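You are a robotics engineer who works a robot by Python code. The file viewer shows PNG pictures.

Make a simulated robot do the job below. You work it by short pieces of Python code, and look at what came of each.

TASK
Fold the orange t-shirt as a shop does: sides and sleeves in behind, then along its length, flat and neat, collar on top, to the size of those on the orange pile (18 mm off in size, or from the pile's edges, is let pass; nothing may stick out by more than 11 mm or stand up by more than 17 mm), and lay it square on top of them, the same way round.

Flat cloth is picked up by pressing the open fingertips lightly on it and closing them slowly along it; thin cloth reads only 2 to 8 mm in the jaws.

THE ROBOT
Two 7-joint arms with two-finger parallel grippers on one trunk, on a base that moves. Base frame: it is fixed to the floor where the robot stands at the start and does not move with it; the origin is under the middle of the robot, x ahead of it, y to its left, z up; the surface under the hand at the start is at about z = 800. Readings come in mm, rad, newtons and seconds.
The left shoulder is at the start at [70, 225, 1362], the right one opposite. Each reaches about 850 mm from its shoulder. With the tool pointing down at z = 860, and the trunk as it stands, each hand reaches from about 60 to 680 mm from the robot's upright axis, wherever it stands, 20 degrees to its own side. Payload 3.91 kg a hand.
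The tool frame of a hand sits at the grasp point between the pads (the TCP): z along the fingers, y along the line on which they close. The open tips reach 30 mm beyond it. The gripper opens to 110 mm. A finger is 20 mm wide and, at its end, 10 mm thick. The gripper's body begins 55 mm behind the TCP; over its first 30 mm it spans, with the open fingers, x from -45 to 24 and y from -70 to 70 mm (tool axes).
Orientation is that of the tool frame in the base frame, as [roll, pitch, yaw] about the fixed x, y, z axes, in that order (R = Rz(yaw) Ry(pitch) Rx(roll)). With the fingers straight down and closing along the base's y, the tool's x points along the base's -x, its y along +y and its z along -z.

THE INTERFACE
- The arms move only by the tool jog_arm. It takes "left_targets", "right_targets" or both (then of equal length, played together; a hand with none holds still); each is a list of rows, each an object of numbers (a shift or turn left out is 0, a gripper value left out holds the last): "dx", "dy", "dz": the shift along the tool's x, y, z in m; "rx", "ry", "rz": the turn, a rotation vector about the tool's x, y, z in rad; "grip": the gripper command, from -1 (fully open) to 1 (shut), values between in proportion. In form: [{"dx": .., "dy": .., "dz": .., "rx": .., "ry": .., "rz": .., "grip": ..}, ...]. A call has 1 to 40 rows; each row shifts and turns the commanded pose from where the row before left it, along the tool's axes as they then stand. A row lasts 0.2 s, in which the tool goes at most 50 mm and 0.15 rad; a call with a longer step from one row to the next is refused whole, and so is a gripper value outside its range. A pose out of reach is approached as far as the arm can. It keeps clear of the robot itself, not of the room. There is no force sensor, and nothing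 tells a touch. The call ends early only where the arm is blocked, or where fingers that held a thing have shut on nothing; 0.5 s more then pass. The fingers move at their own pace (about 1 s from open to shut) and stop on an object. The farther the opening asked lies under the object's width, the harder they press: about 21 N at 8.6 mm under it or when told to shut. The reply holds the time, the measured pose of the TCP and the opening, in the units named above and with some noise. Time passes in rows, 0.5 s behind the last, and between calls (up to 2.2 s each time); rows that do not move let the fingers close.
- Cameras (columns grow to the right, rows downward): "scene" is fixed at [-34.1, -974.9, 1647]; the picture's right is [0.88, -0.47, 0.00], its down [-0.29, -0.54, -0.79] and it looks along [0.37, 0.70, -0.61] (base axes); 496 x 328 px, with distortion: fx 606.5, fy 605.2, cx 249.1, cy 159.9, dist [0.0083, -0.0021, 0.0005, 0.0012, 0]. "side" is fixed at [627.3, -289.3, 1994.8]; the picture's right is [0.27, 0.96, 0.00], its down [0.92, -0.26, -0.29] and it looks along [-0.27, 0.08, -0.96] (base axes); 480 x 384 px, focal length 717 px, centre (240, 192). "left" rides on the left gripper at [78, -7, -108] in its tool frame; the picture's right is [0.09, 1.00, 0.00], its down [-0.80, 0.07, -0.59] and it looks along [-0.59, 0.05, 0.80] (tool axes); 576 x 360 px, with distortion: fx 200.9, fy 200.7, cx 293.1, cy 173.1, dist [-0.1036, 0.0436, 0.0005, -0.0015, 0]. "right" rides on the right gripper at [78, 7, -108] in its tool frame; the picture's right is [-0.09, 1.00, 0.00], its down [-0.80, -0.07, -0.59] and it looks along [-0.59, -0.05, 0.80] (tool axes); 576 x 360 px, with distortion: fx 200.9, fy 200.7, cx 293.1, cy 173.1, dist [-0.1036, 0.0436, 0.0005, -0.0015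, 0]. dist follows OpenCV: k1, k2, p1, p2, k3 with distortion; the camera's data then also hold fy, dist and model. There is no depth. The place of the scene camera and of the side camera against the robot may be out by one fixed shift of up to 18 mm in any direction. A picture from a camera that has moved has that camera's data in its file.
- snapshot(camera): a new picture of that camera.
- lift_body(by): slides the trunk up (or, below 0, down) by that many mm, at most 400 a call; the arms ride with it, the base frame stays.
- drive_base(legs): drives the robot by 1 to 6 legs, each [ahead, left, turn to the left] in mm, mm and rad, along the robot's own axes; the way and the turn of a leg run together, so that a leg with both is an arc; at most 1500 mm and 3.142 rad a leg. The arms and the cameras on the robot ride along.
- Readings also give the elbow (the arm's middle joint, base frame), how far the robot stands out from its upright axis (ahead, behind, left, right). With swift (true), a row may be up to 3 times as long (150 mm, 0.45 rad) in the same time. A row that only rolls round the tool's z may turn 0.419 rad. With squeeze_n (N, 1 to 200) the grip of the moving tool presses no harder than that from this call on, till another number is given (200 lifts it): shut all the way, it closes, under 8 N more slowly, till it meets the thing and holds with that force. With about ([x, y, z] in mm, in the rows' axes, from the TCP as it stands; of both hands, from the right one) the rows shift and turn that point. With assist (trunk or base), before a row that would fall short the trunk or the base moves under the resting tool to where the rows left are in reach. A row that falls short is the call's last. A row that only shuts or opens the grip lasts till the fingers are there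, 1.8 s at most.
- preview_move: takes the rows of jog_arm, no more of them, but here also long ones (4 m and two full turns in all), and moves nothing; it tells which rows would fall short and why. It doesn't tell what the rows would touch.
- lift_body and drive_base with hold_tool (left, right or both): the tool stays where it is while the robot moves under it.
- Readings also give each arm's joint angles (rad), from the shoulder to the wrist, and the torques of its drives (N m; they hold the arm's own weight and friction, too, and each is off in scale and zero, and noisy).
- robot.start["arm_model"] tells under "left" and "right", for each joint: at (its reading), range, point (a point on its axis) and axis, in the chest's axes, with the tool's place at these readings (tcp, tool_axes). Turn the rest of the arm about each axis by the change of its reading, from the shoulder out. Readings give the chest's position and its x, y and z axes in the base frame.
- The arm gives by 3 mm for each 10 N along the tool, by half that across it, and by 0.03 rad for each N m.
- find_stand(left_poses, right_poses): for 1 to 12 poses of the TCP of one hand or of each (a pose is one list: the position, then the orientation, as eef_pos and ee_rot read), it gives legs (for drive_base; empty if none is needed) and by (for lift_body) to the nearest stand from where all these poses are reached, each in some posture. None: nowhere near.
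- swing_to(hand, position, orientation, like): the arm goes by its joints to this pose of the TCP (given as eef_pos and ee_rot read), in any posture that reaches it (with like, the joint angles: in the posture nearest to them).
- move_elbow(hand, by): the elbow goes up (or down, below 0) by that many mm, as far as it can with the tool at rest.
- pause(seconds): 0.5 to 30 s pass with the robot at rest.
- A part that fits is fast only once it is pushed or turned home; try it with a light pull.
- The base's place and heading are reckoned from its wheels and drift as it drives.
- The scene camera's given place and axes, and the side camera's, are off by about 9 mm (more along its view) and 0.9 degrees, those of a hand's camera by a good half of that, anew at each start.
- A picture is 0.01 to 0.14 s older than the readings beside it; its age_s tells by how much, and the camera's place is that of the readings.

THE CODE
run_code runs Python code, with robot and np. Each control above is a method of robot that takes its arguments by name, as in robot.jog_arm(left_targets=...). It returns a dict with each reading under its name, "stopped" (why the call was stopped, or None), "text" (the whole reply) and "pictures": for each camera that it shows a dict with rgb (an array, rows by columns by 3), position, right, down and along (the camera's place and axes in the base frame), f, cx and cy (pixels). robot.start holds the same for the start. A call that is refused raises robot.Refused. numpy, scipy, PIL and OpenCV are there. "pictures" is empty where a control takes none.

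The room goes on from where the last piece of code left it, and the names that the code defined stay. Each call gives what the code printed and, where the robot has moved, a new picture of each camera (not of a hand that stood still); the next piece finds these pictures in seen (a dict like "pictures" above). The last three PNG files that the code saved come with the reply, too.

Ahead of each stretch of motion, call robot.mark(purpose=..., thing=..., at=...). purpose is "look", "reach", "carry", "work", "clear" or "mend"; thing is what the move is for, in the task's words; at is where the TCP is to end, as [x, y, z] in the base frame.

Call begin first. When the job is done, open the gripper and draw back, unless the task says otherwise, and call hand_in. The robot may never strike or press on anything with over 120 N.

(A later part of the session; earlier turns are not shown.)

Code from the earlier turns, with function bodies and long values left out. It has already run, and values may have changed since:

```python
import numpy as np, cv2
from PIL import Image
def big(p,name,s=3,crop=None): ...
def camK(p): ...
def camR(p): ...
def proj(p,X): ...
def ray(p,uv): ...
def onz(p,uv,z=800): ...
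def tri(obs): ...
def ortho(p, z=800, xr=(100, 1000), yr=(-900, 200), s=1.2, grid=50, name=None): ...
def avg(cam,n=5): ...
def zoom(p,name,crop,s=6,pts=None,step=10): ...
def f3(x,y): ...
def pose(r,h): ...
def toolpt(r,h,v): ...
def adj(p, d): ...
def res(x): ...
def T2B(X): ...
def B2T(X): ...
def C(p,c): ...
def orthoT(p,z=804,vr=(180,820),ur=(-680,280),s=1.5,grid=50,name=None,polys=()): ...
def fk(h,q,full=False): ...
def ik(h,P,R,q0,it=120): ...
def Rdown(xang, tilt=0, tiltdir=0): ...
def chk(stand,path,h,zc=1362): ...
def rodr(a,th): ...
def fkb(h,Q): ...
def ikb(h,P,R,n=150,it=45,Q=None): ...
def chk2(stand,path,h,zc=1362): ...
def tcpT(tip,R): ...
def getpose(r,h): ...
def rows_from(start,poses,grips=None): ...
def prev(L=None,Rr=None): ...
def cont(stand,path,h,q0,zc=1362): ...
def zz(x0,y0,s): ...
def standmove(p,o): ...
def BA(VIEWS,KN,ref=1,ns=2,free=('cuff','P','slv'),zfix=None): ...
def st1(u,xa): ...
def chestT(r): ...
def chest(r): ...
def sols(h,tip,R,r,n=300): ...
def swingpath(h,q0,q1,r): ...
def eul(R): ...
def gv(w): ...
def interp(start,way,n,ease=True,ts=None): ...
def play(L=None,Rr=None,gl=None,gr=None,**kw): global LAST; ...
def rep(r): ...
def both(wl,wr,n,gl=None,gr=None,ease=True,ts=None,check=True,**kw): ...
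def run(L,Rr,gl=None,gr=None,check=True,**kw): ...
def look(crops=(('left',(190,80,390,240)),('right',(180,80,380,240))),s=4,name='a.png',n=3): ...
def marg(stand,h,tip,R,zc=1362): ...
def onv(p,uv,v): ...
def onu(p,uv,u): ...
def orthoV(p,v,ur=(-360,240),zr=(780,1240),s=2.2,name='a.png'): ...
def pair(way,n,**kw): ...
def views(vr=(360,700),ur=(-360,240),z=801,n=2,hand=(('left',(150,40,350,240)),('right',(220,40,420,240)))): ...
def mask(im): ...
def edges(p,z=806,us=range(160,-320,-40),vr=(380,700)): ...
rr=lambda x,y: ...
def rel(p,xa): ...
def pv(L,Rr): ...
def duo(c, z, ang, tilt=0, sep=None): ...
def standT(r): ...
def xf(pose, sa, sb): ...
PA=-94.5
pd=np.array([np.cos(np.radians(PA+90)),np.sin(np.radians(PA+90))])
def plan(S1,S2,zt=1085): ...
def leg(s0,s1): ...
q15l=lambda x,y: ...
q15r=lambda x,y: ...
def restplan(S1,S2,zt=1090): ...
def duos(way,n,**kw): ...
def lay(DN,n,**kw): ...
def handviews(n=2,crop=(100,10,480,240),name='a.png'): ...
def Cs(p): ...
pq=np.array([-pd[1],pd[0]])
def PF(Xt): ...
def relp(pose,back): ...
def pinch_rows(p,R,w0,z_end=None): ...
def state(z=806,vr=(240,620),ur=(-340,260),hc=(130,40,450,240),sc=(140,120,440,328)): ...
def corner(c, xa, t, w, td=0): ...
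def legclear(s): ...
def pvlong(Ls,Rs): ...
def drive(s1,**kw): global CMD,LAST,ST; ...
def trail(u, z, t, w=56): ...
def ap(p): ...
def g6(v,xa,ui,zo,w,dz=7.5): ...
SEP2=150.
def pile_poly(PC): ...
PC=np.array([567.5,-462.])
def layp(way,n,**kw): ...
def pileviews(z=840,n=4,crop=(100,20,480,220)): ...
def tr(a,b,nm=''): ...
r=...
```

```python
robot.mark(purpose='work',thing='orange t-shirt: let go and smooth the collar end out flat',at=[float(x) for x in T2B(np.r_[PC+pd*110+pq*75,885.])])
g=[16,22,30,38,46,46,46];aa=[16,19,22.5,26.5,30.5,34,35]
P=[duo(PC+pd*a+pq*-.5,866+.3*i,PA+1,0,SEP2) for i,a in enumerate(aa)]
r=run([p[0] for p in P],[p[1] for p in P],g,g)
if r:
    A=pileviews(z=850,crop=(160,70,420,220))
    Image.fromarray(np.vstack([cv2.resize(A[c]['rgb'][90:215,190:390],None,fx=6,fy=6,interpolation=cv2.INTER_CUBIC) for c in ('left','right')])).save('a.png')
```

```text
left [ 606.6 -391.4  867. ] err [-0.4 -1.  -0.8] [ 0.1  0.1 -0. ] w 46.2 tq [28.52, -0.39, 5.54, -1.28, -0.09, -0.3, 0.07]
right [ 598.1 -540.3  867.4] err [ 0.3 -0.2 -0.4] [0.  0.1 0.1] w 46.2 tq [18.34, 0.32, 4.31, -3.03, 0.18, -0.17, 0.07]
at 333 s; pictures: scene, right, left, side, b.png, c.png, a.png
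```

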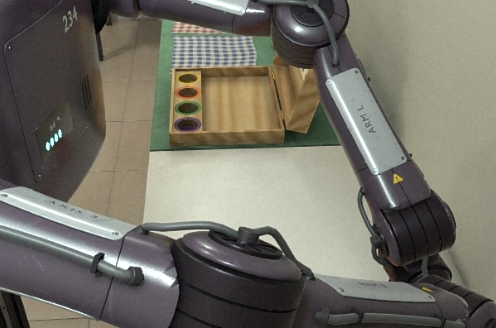

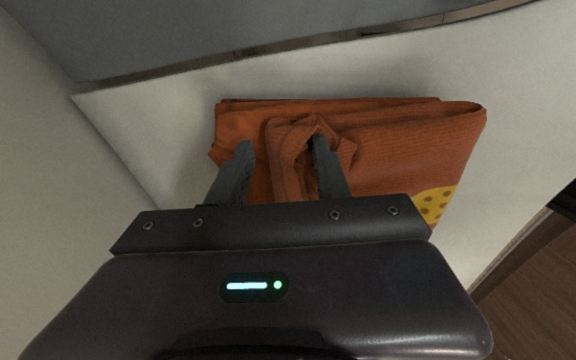

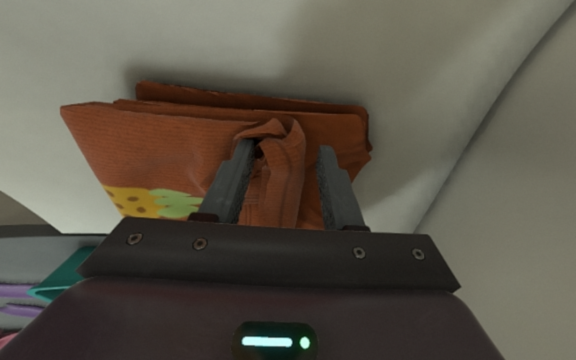

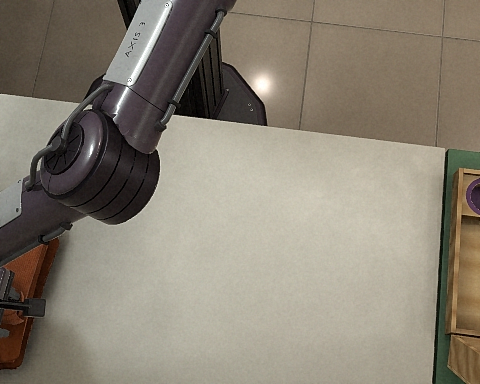

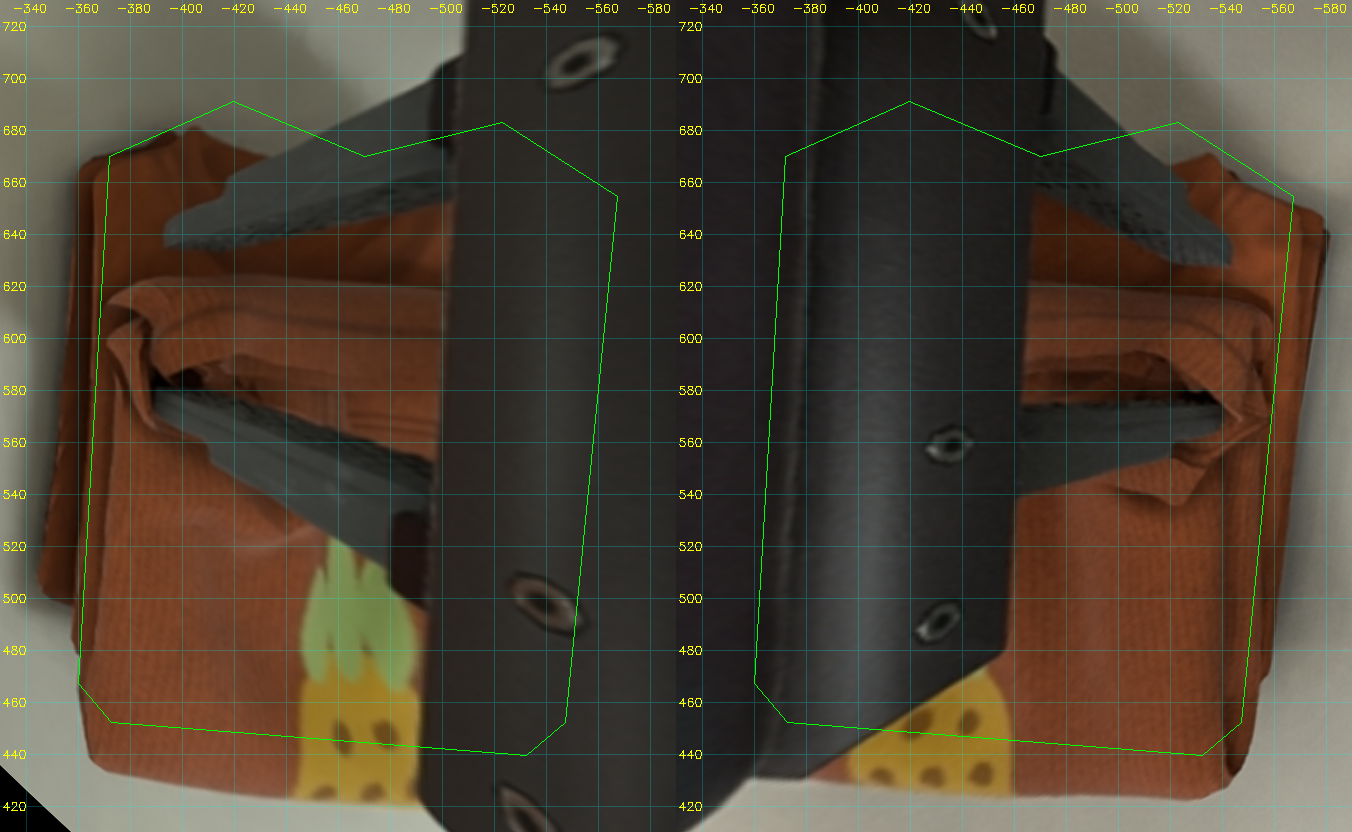

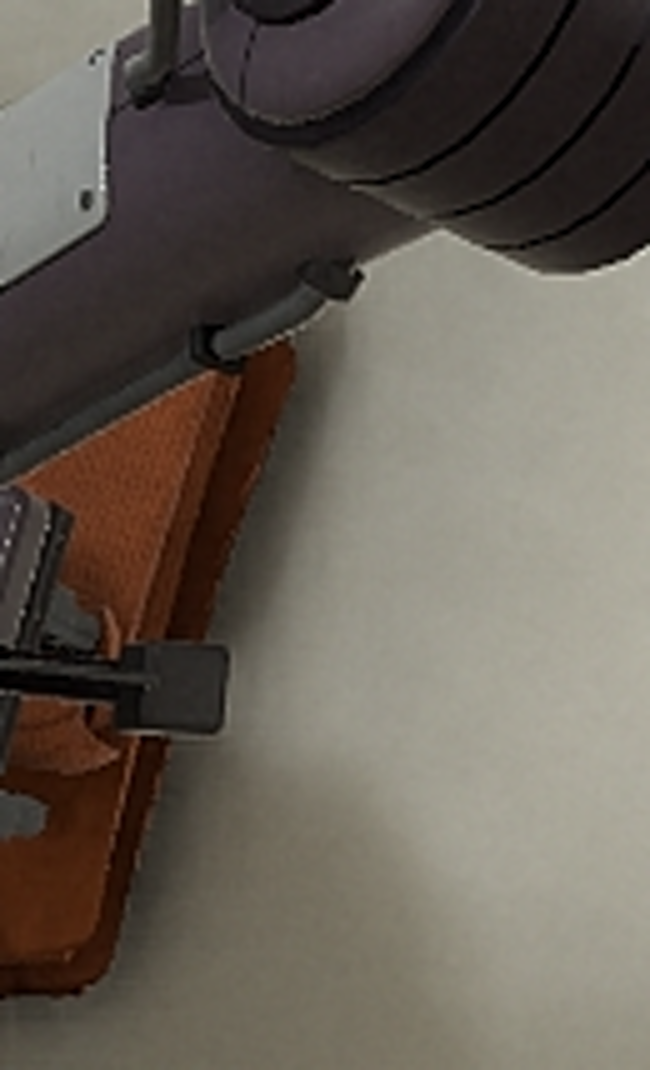

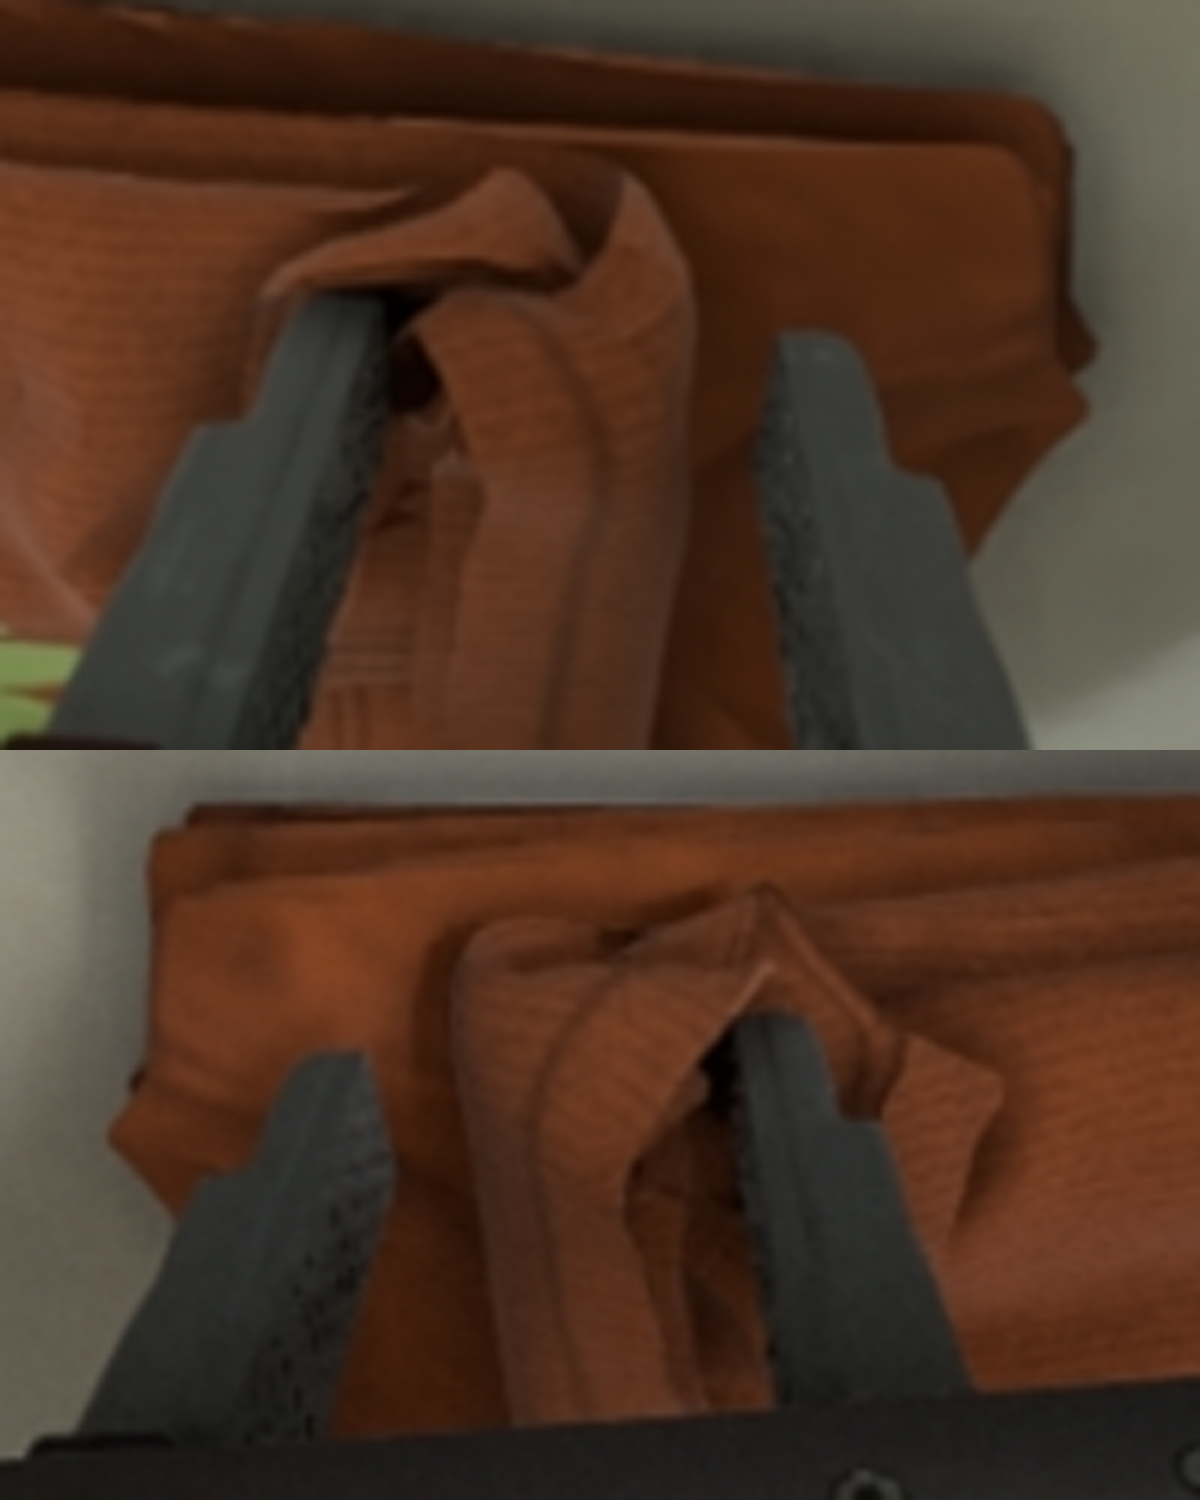

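```python
def push(seq,g=None,b=-.5,da=1):
    # seq: (a of the near finger's pad edge, its z, tilt, opening)
    P=[]
    for a,z,t,w in seq:
        t_=np.radians(t);P.append(duo(PC+pd*(a+np.cos(t_)*w/2)+pq*b,z+np.sin(t_)*w/2,PA+da,t,SEP2))
    return run([p[0] for p in P],[p[1] for p in P],g,g)
def close_views(z=850):
    A=pileviews(z=z,crop=(160,70,420,220))
    Image.fromarray(np.vstack([cv2.resize(A[c]['rgb'][90:215,x:x+230],None,fx=5.5,fy=5.5,interpolation=cv2.INTER_CUBIC) for c,x in (('left',160),('right',190))])).save('a.png')
    return A
r=push([(16,866.5,0,46),(22,865,0,46),(28,863.5,0,46),(34,862.5,0,46),(40,861.5,0,46),(46,860.5,0,46),(51,860,0,46)])
if r: A=close_views()
```

```text
left [ 646.6 -394.9  860. ] err [ 0.7 -1.4  0. ] [ 0.1  0.1 -0. ] w 46.2 tq [29.66, -1.02, 4.09, -1.93, -0.05, -0.2, 0.18]
right [ 640.1 -542.6  858.9] err [ 3.5  0.5 -1.1] [0.  0.1 0.1] w 46.2 tq [18.56, -0.63, 1.01, -4.55, 0.07, -0.13, 0.03]
at 335 s; pictures: scene, right, left, side, b.png, c.png, a.png
```

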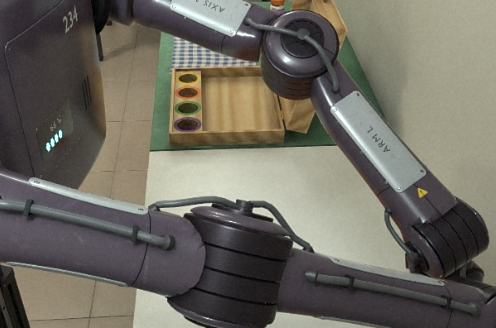

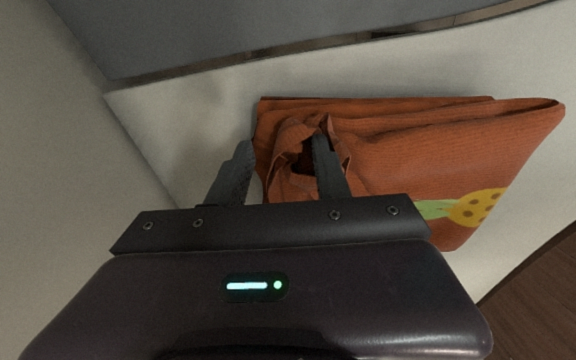

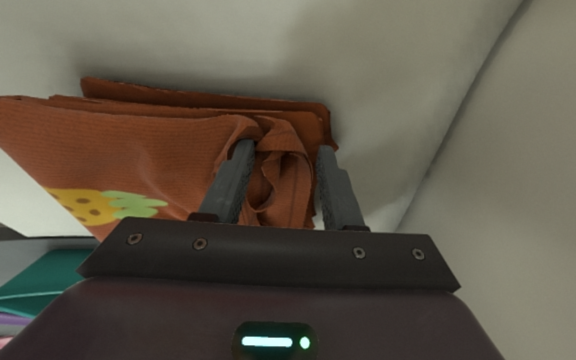

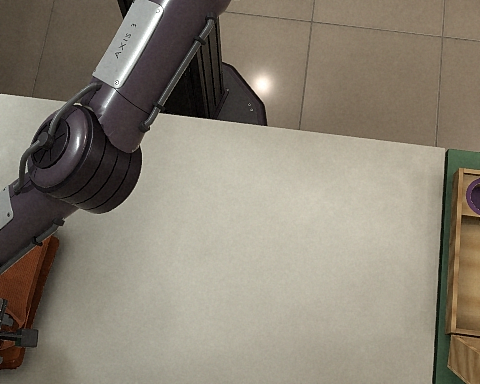

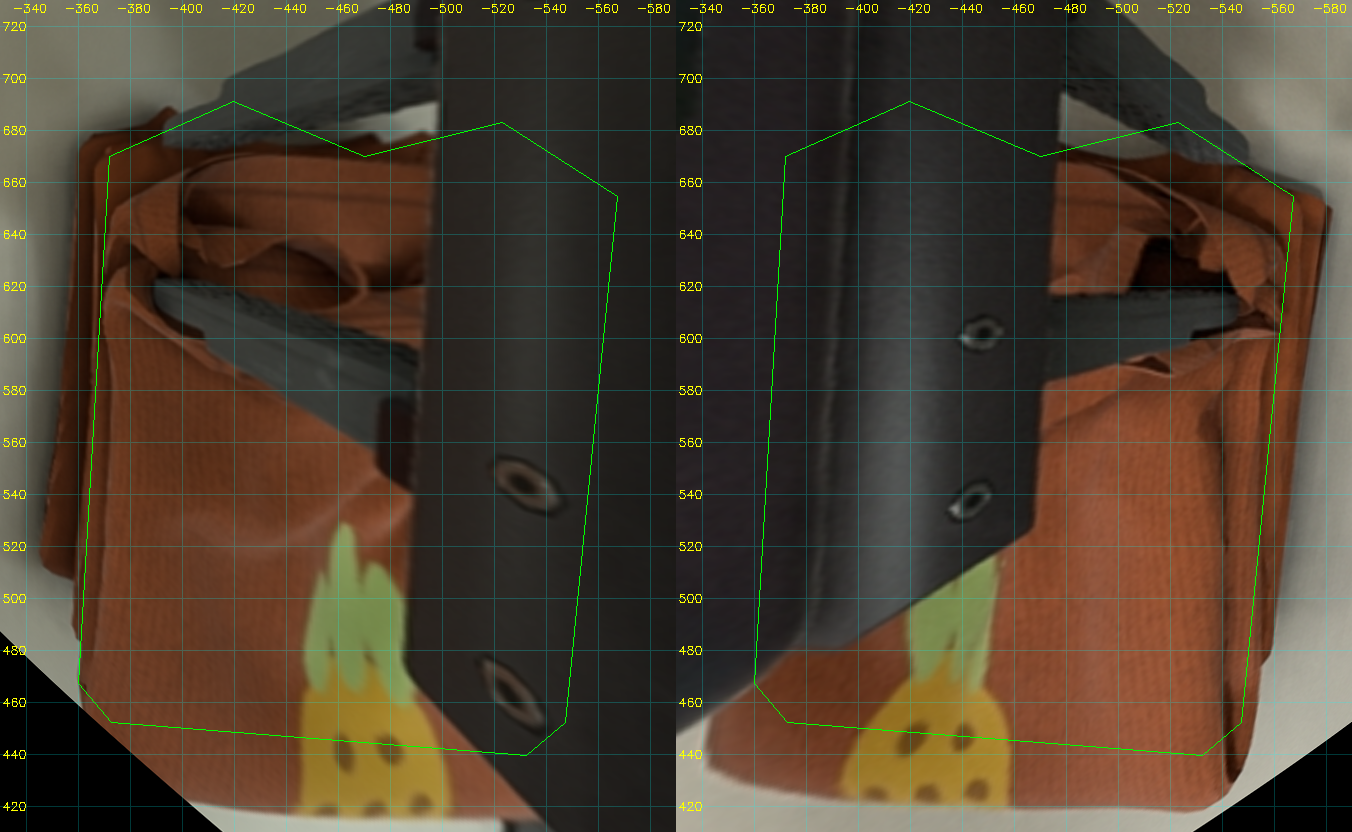

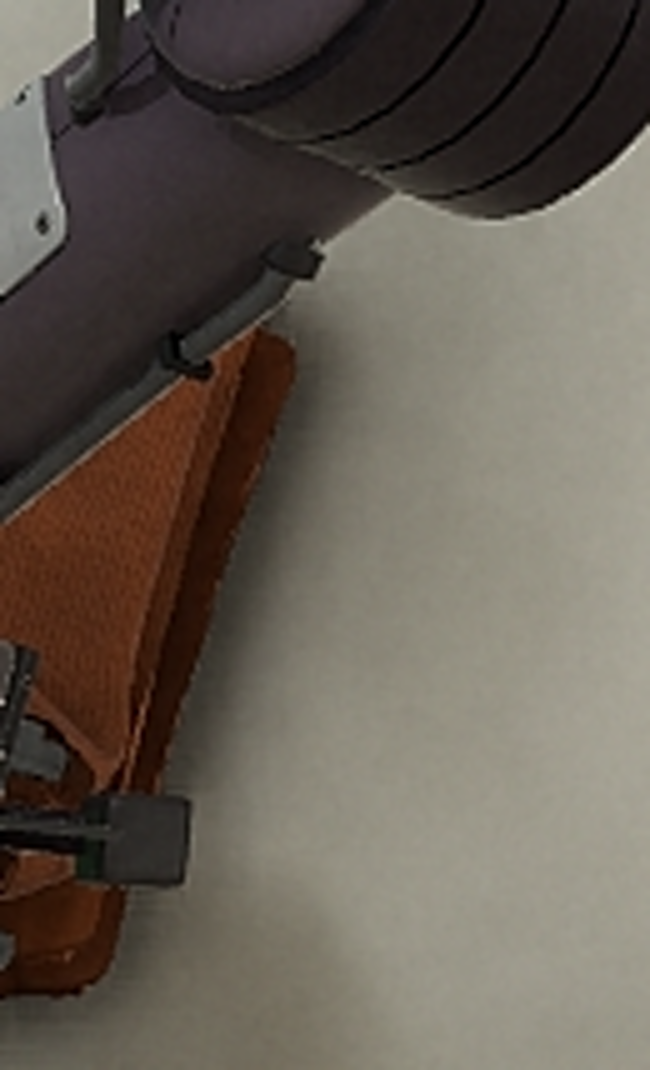

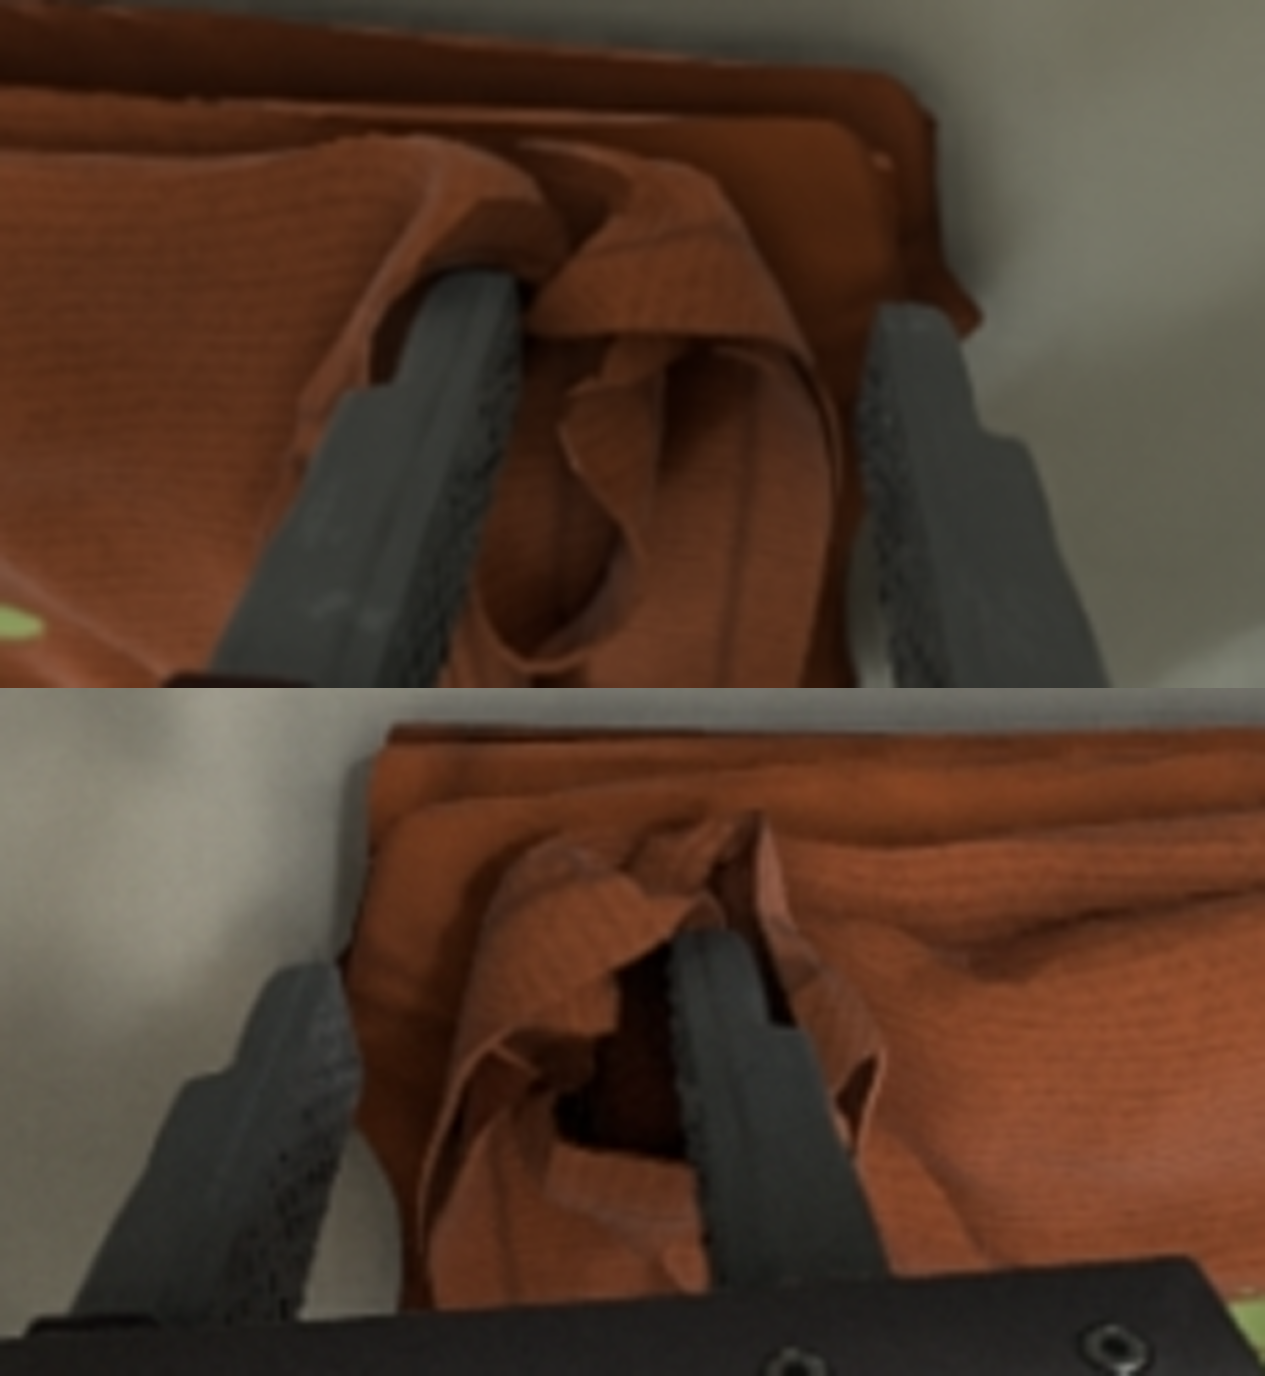

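```python
A={c:avg(c,6) for c in ('left','right','side')}
def enh(p,crop,s,name,gam=.7):
    a=p['rgb'][crop[1]:crop[3],crop[0]:crop[2]].astype(float)/255
    a=np.clip(a*1.35,0,1)**gam
    Image.fromarray(cv2.resize((a*255).astype(np.uint8),None,fx=s,fy=s,interpolation=cv2.INTER_CUBIC)).save(name)
enh(A['left'],(150,95,350,235),6.5,'a.png');enh(A['right'],(230,90,430,215),6.5,'b.png');enh(A['side'],(0,270,70,384),9,'c.png')
Lc=C(A['left'],'left');Rc=C(A['right'],'right');Sd=Cs(A['side'])
print(PF(B2T(Lc['position'])),PF(B2T(Rc['position'])))
```

```text
[[ 72.4 151.2 987.4]] [[  65.7 -151.2  998.9]]
at 335 s; pictures: a.png, b.png, c.png
```

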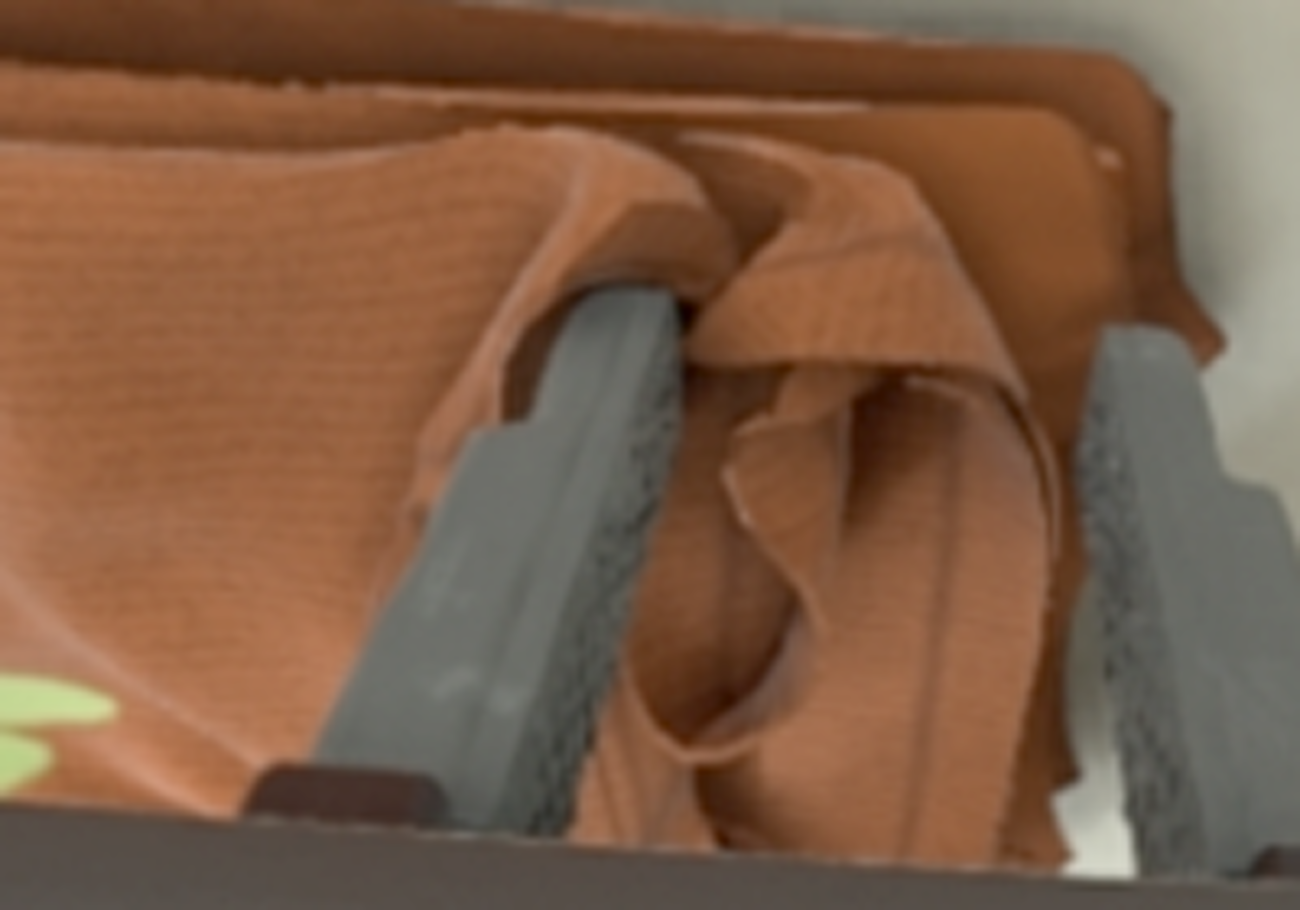

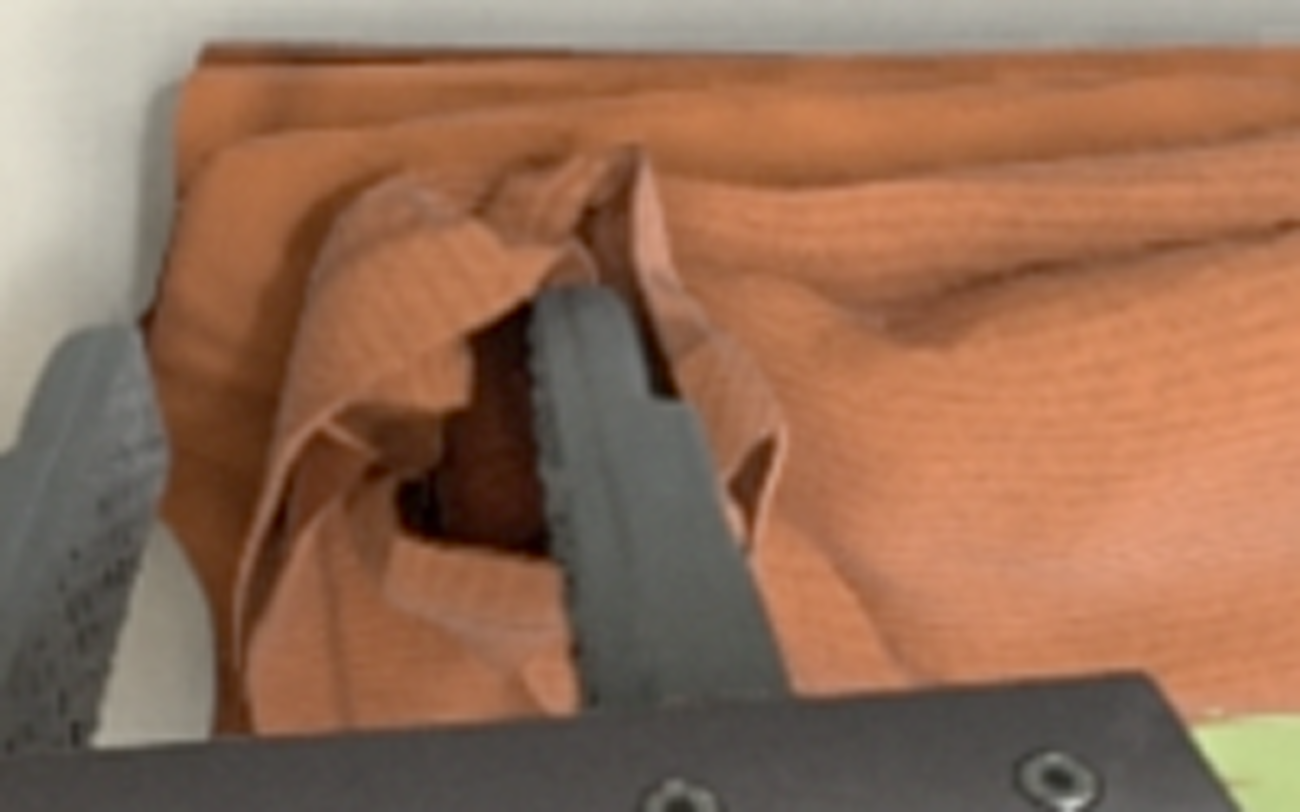

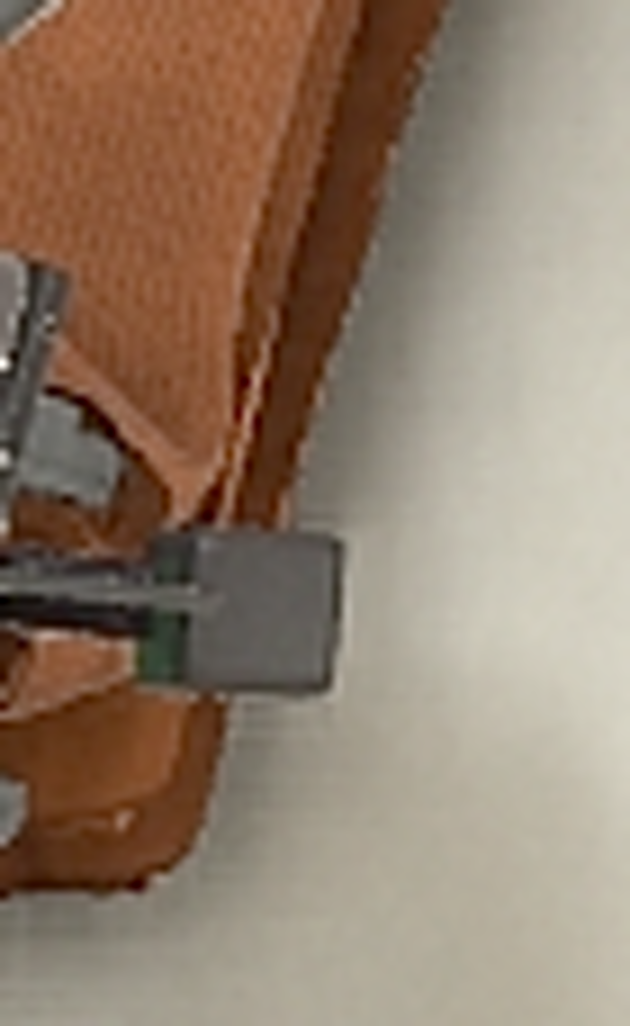

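```python
r=push([(56,858,3,46),(62,855,6,46),(68,852,9,46),(75,849,12,46),(82,847,14,46),(89,845.5,16,46),(96,845,17,46),(101,847,18,46),(103,856,18,46),(98,872,17,46),(85,890,15,46),(66,898,12,46)])
if r: A=close_views()
```

```text
left [ 659.3 -395.5  902.3] err [-1.  -0.9 -0.4] [ 0.1  0.1 -0.2] w 46.2 tq [29.91, -0.39, 6.12, -1.11, -0.01, -0.58, 0.08]
right [ 651.8 -544.7  903.1] err [ 0.7 -0.4  0.3] [ 0.2 -0.   0. ] w 46.2 tq [18.38, -0.25, 5.05, -2.7, 0.42, -0.19, 0.07]
at 339 s; pictures: scene, right, left, side, b.png, c.png, a.png
```

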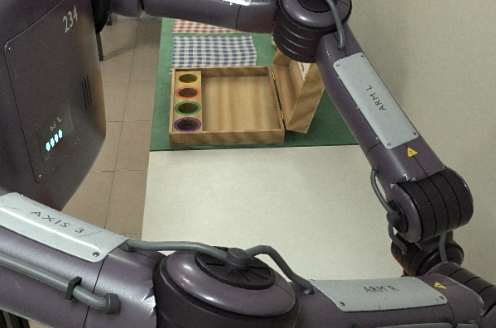

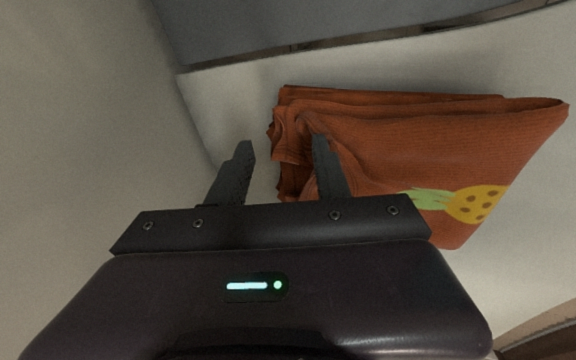

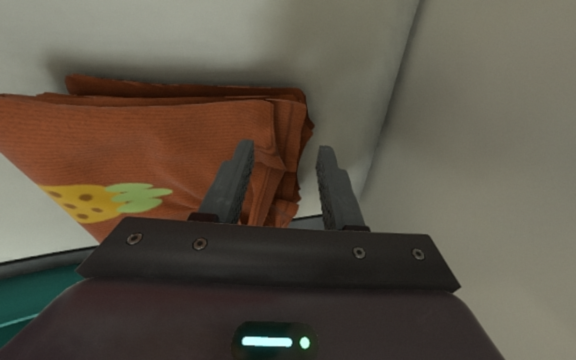

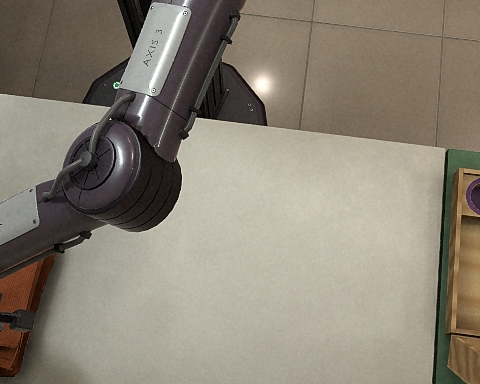

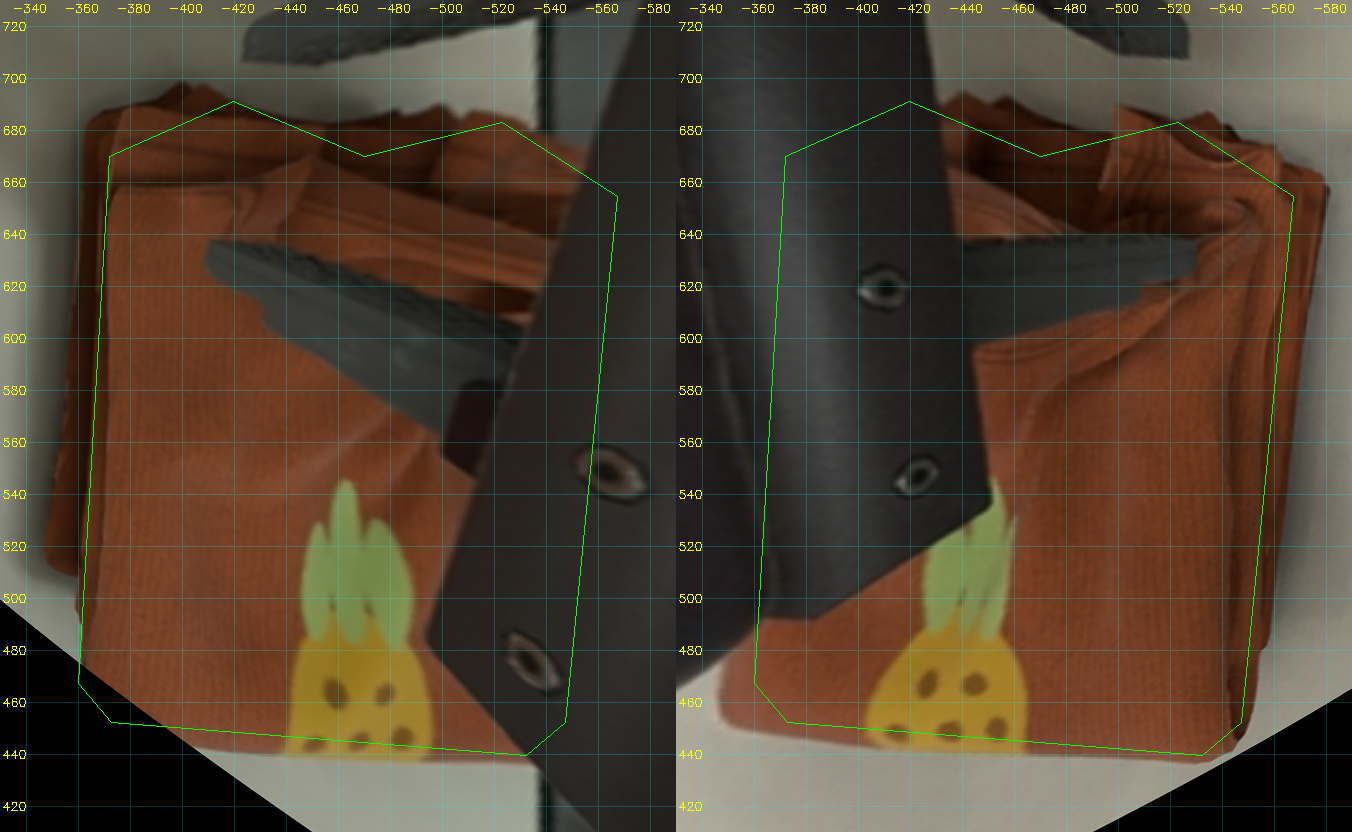

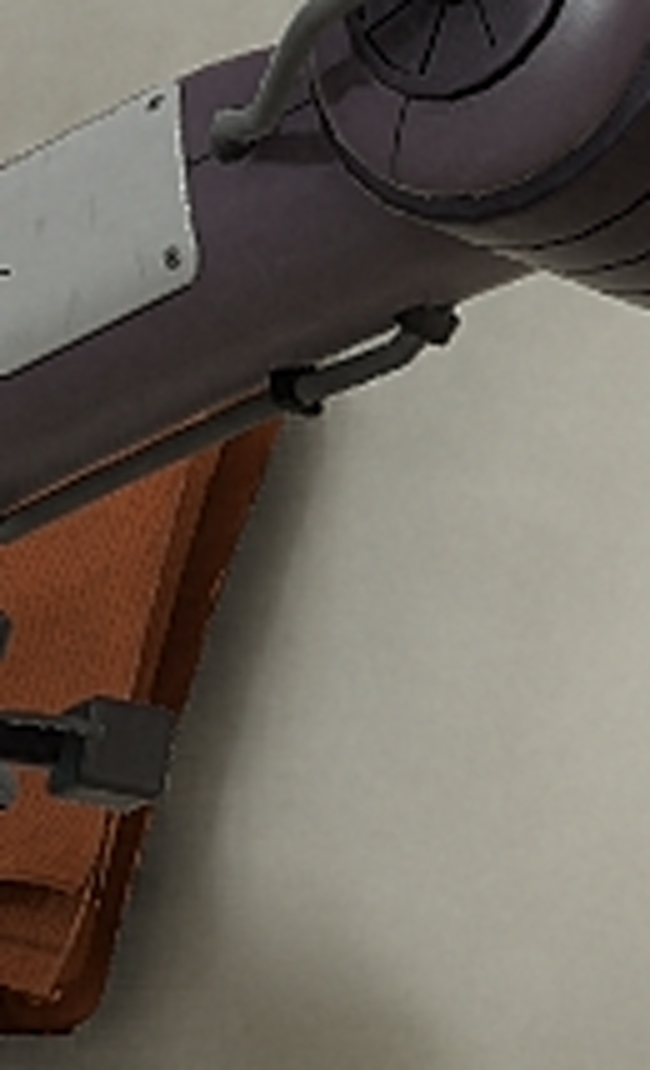

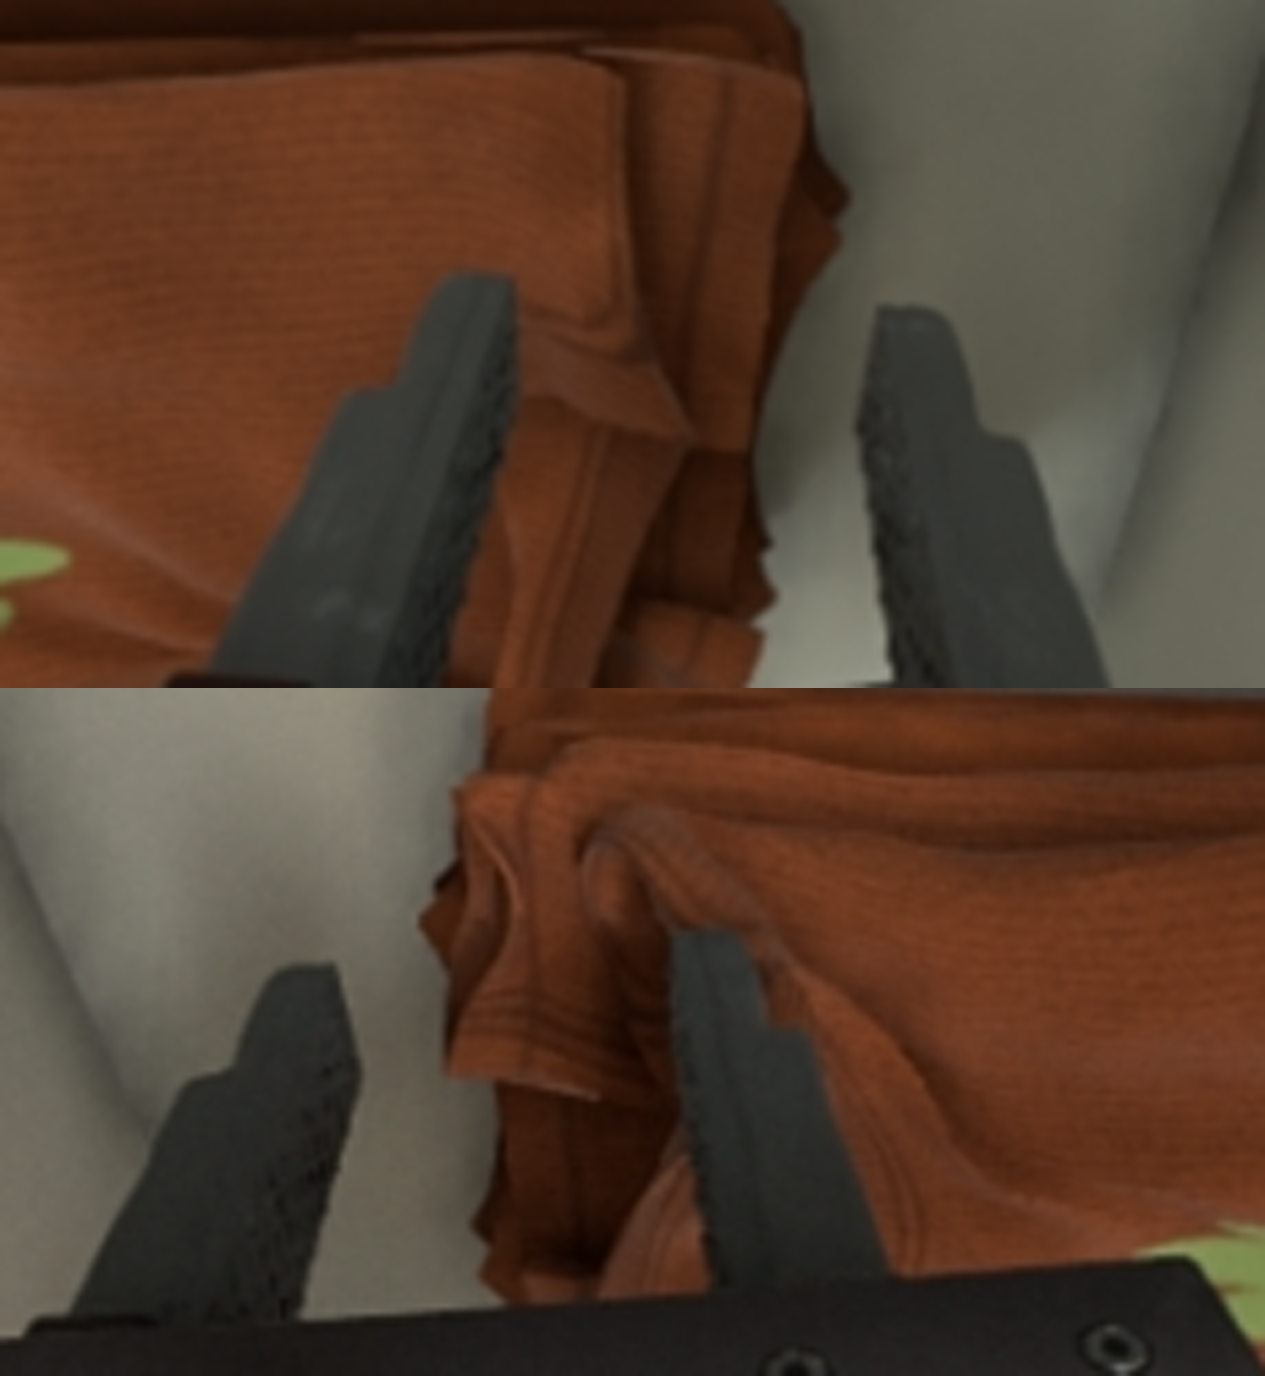

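```python
Aold=A
A={c:avg(c,6) for c in ('left','right','side')}
Lc=C(A['left'],'left');Rc=C(A['right'],'right');Sd=Cs(A['side'])
enh(A['left'],(130,70,350,235),6,'a.png');enh(A['right'],(240,70,460,215),6,'b.png')
orthoT(Sd,z=812,vr=(440,720),ur=(-460,-320),s=4,grid=10,name='c.png',polys=[pile_poly(PC)])
```

```text
at 339 s; pictures: a.png, b.png, c.png
```

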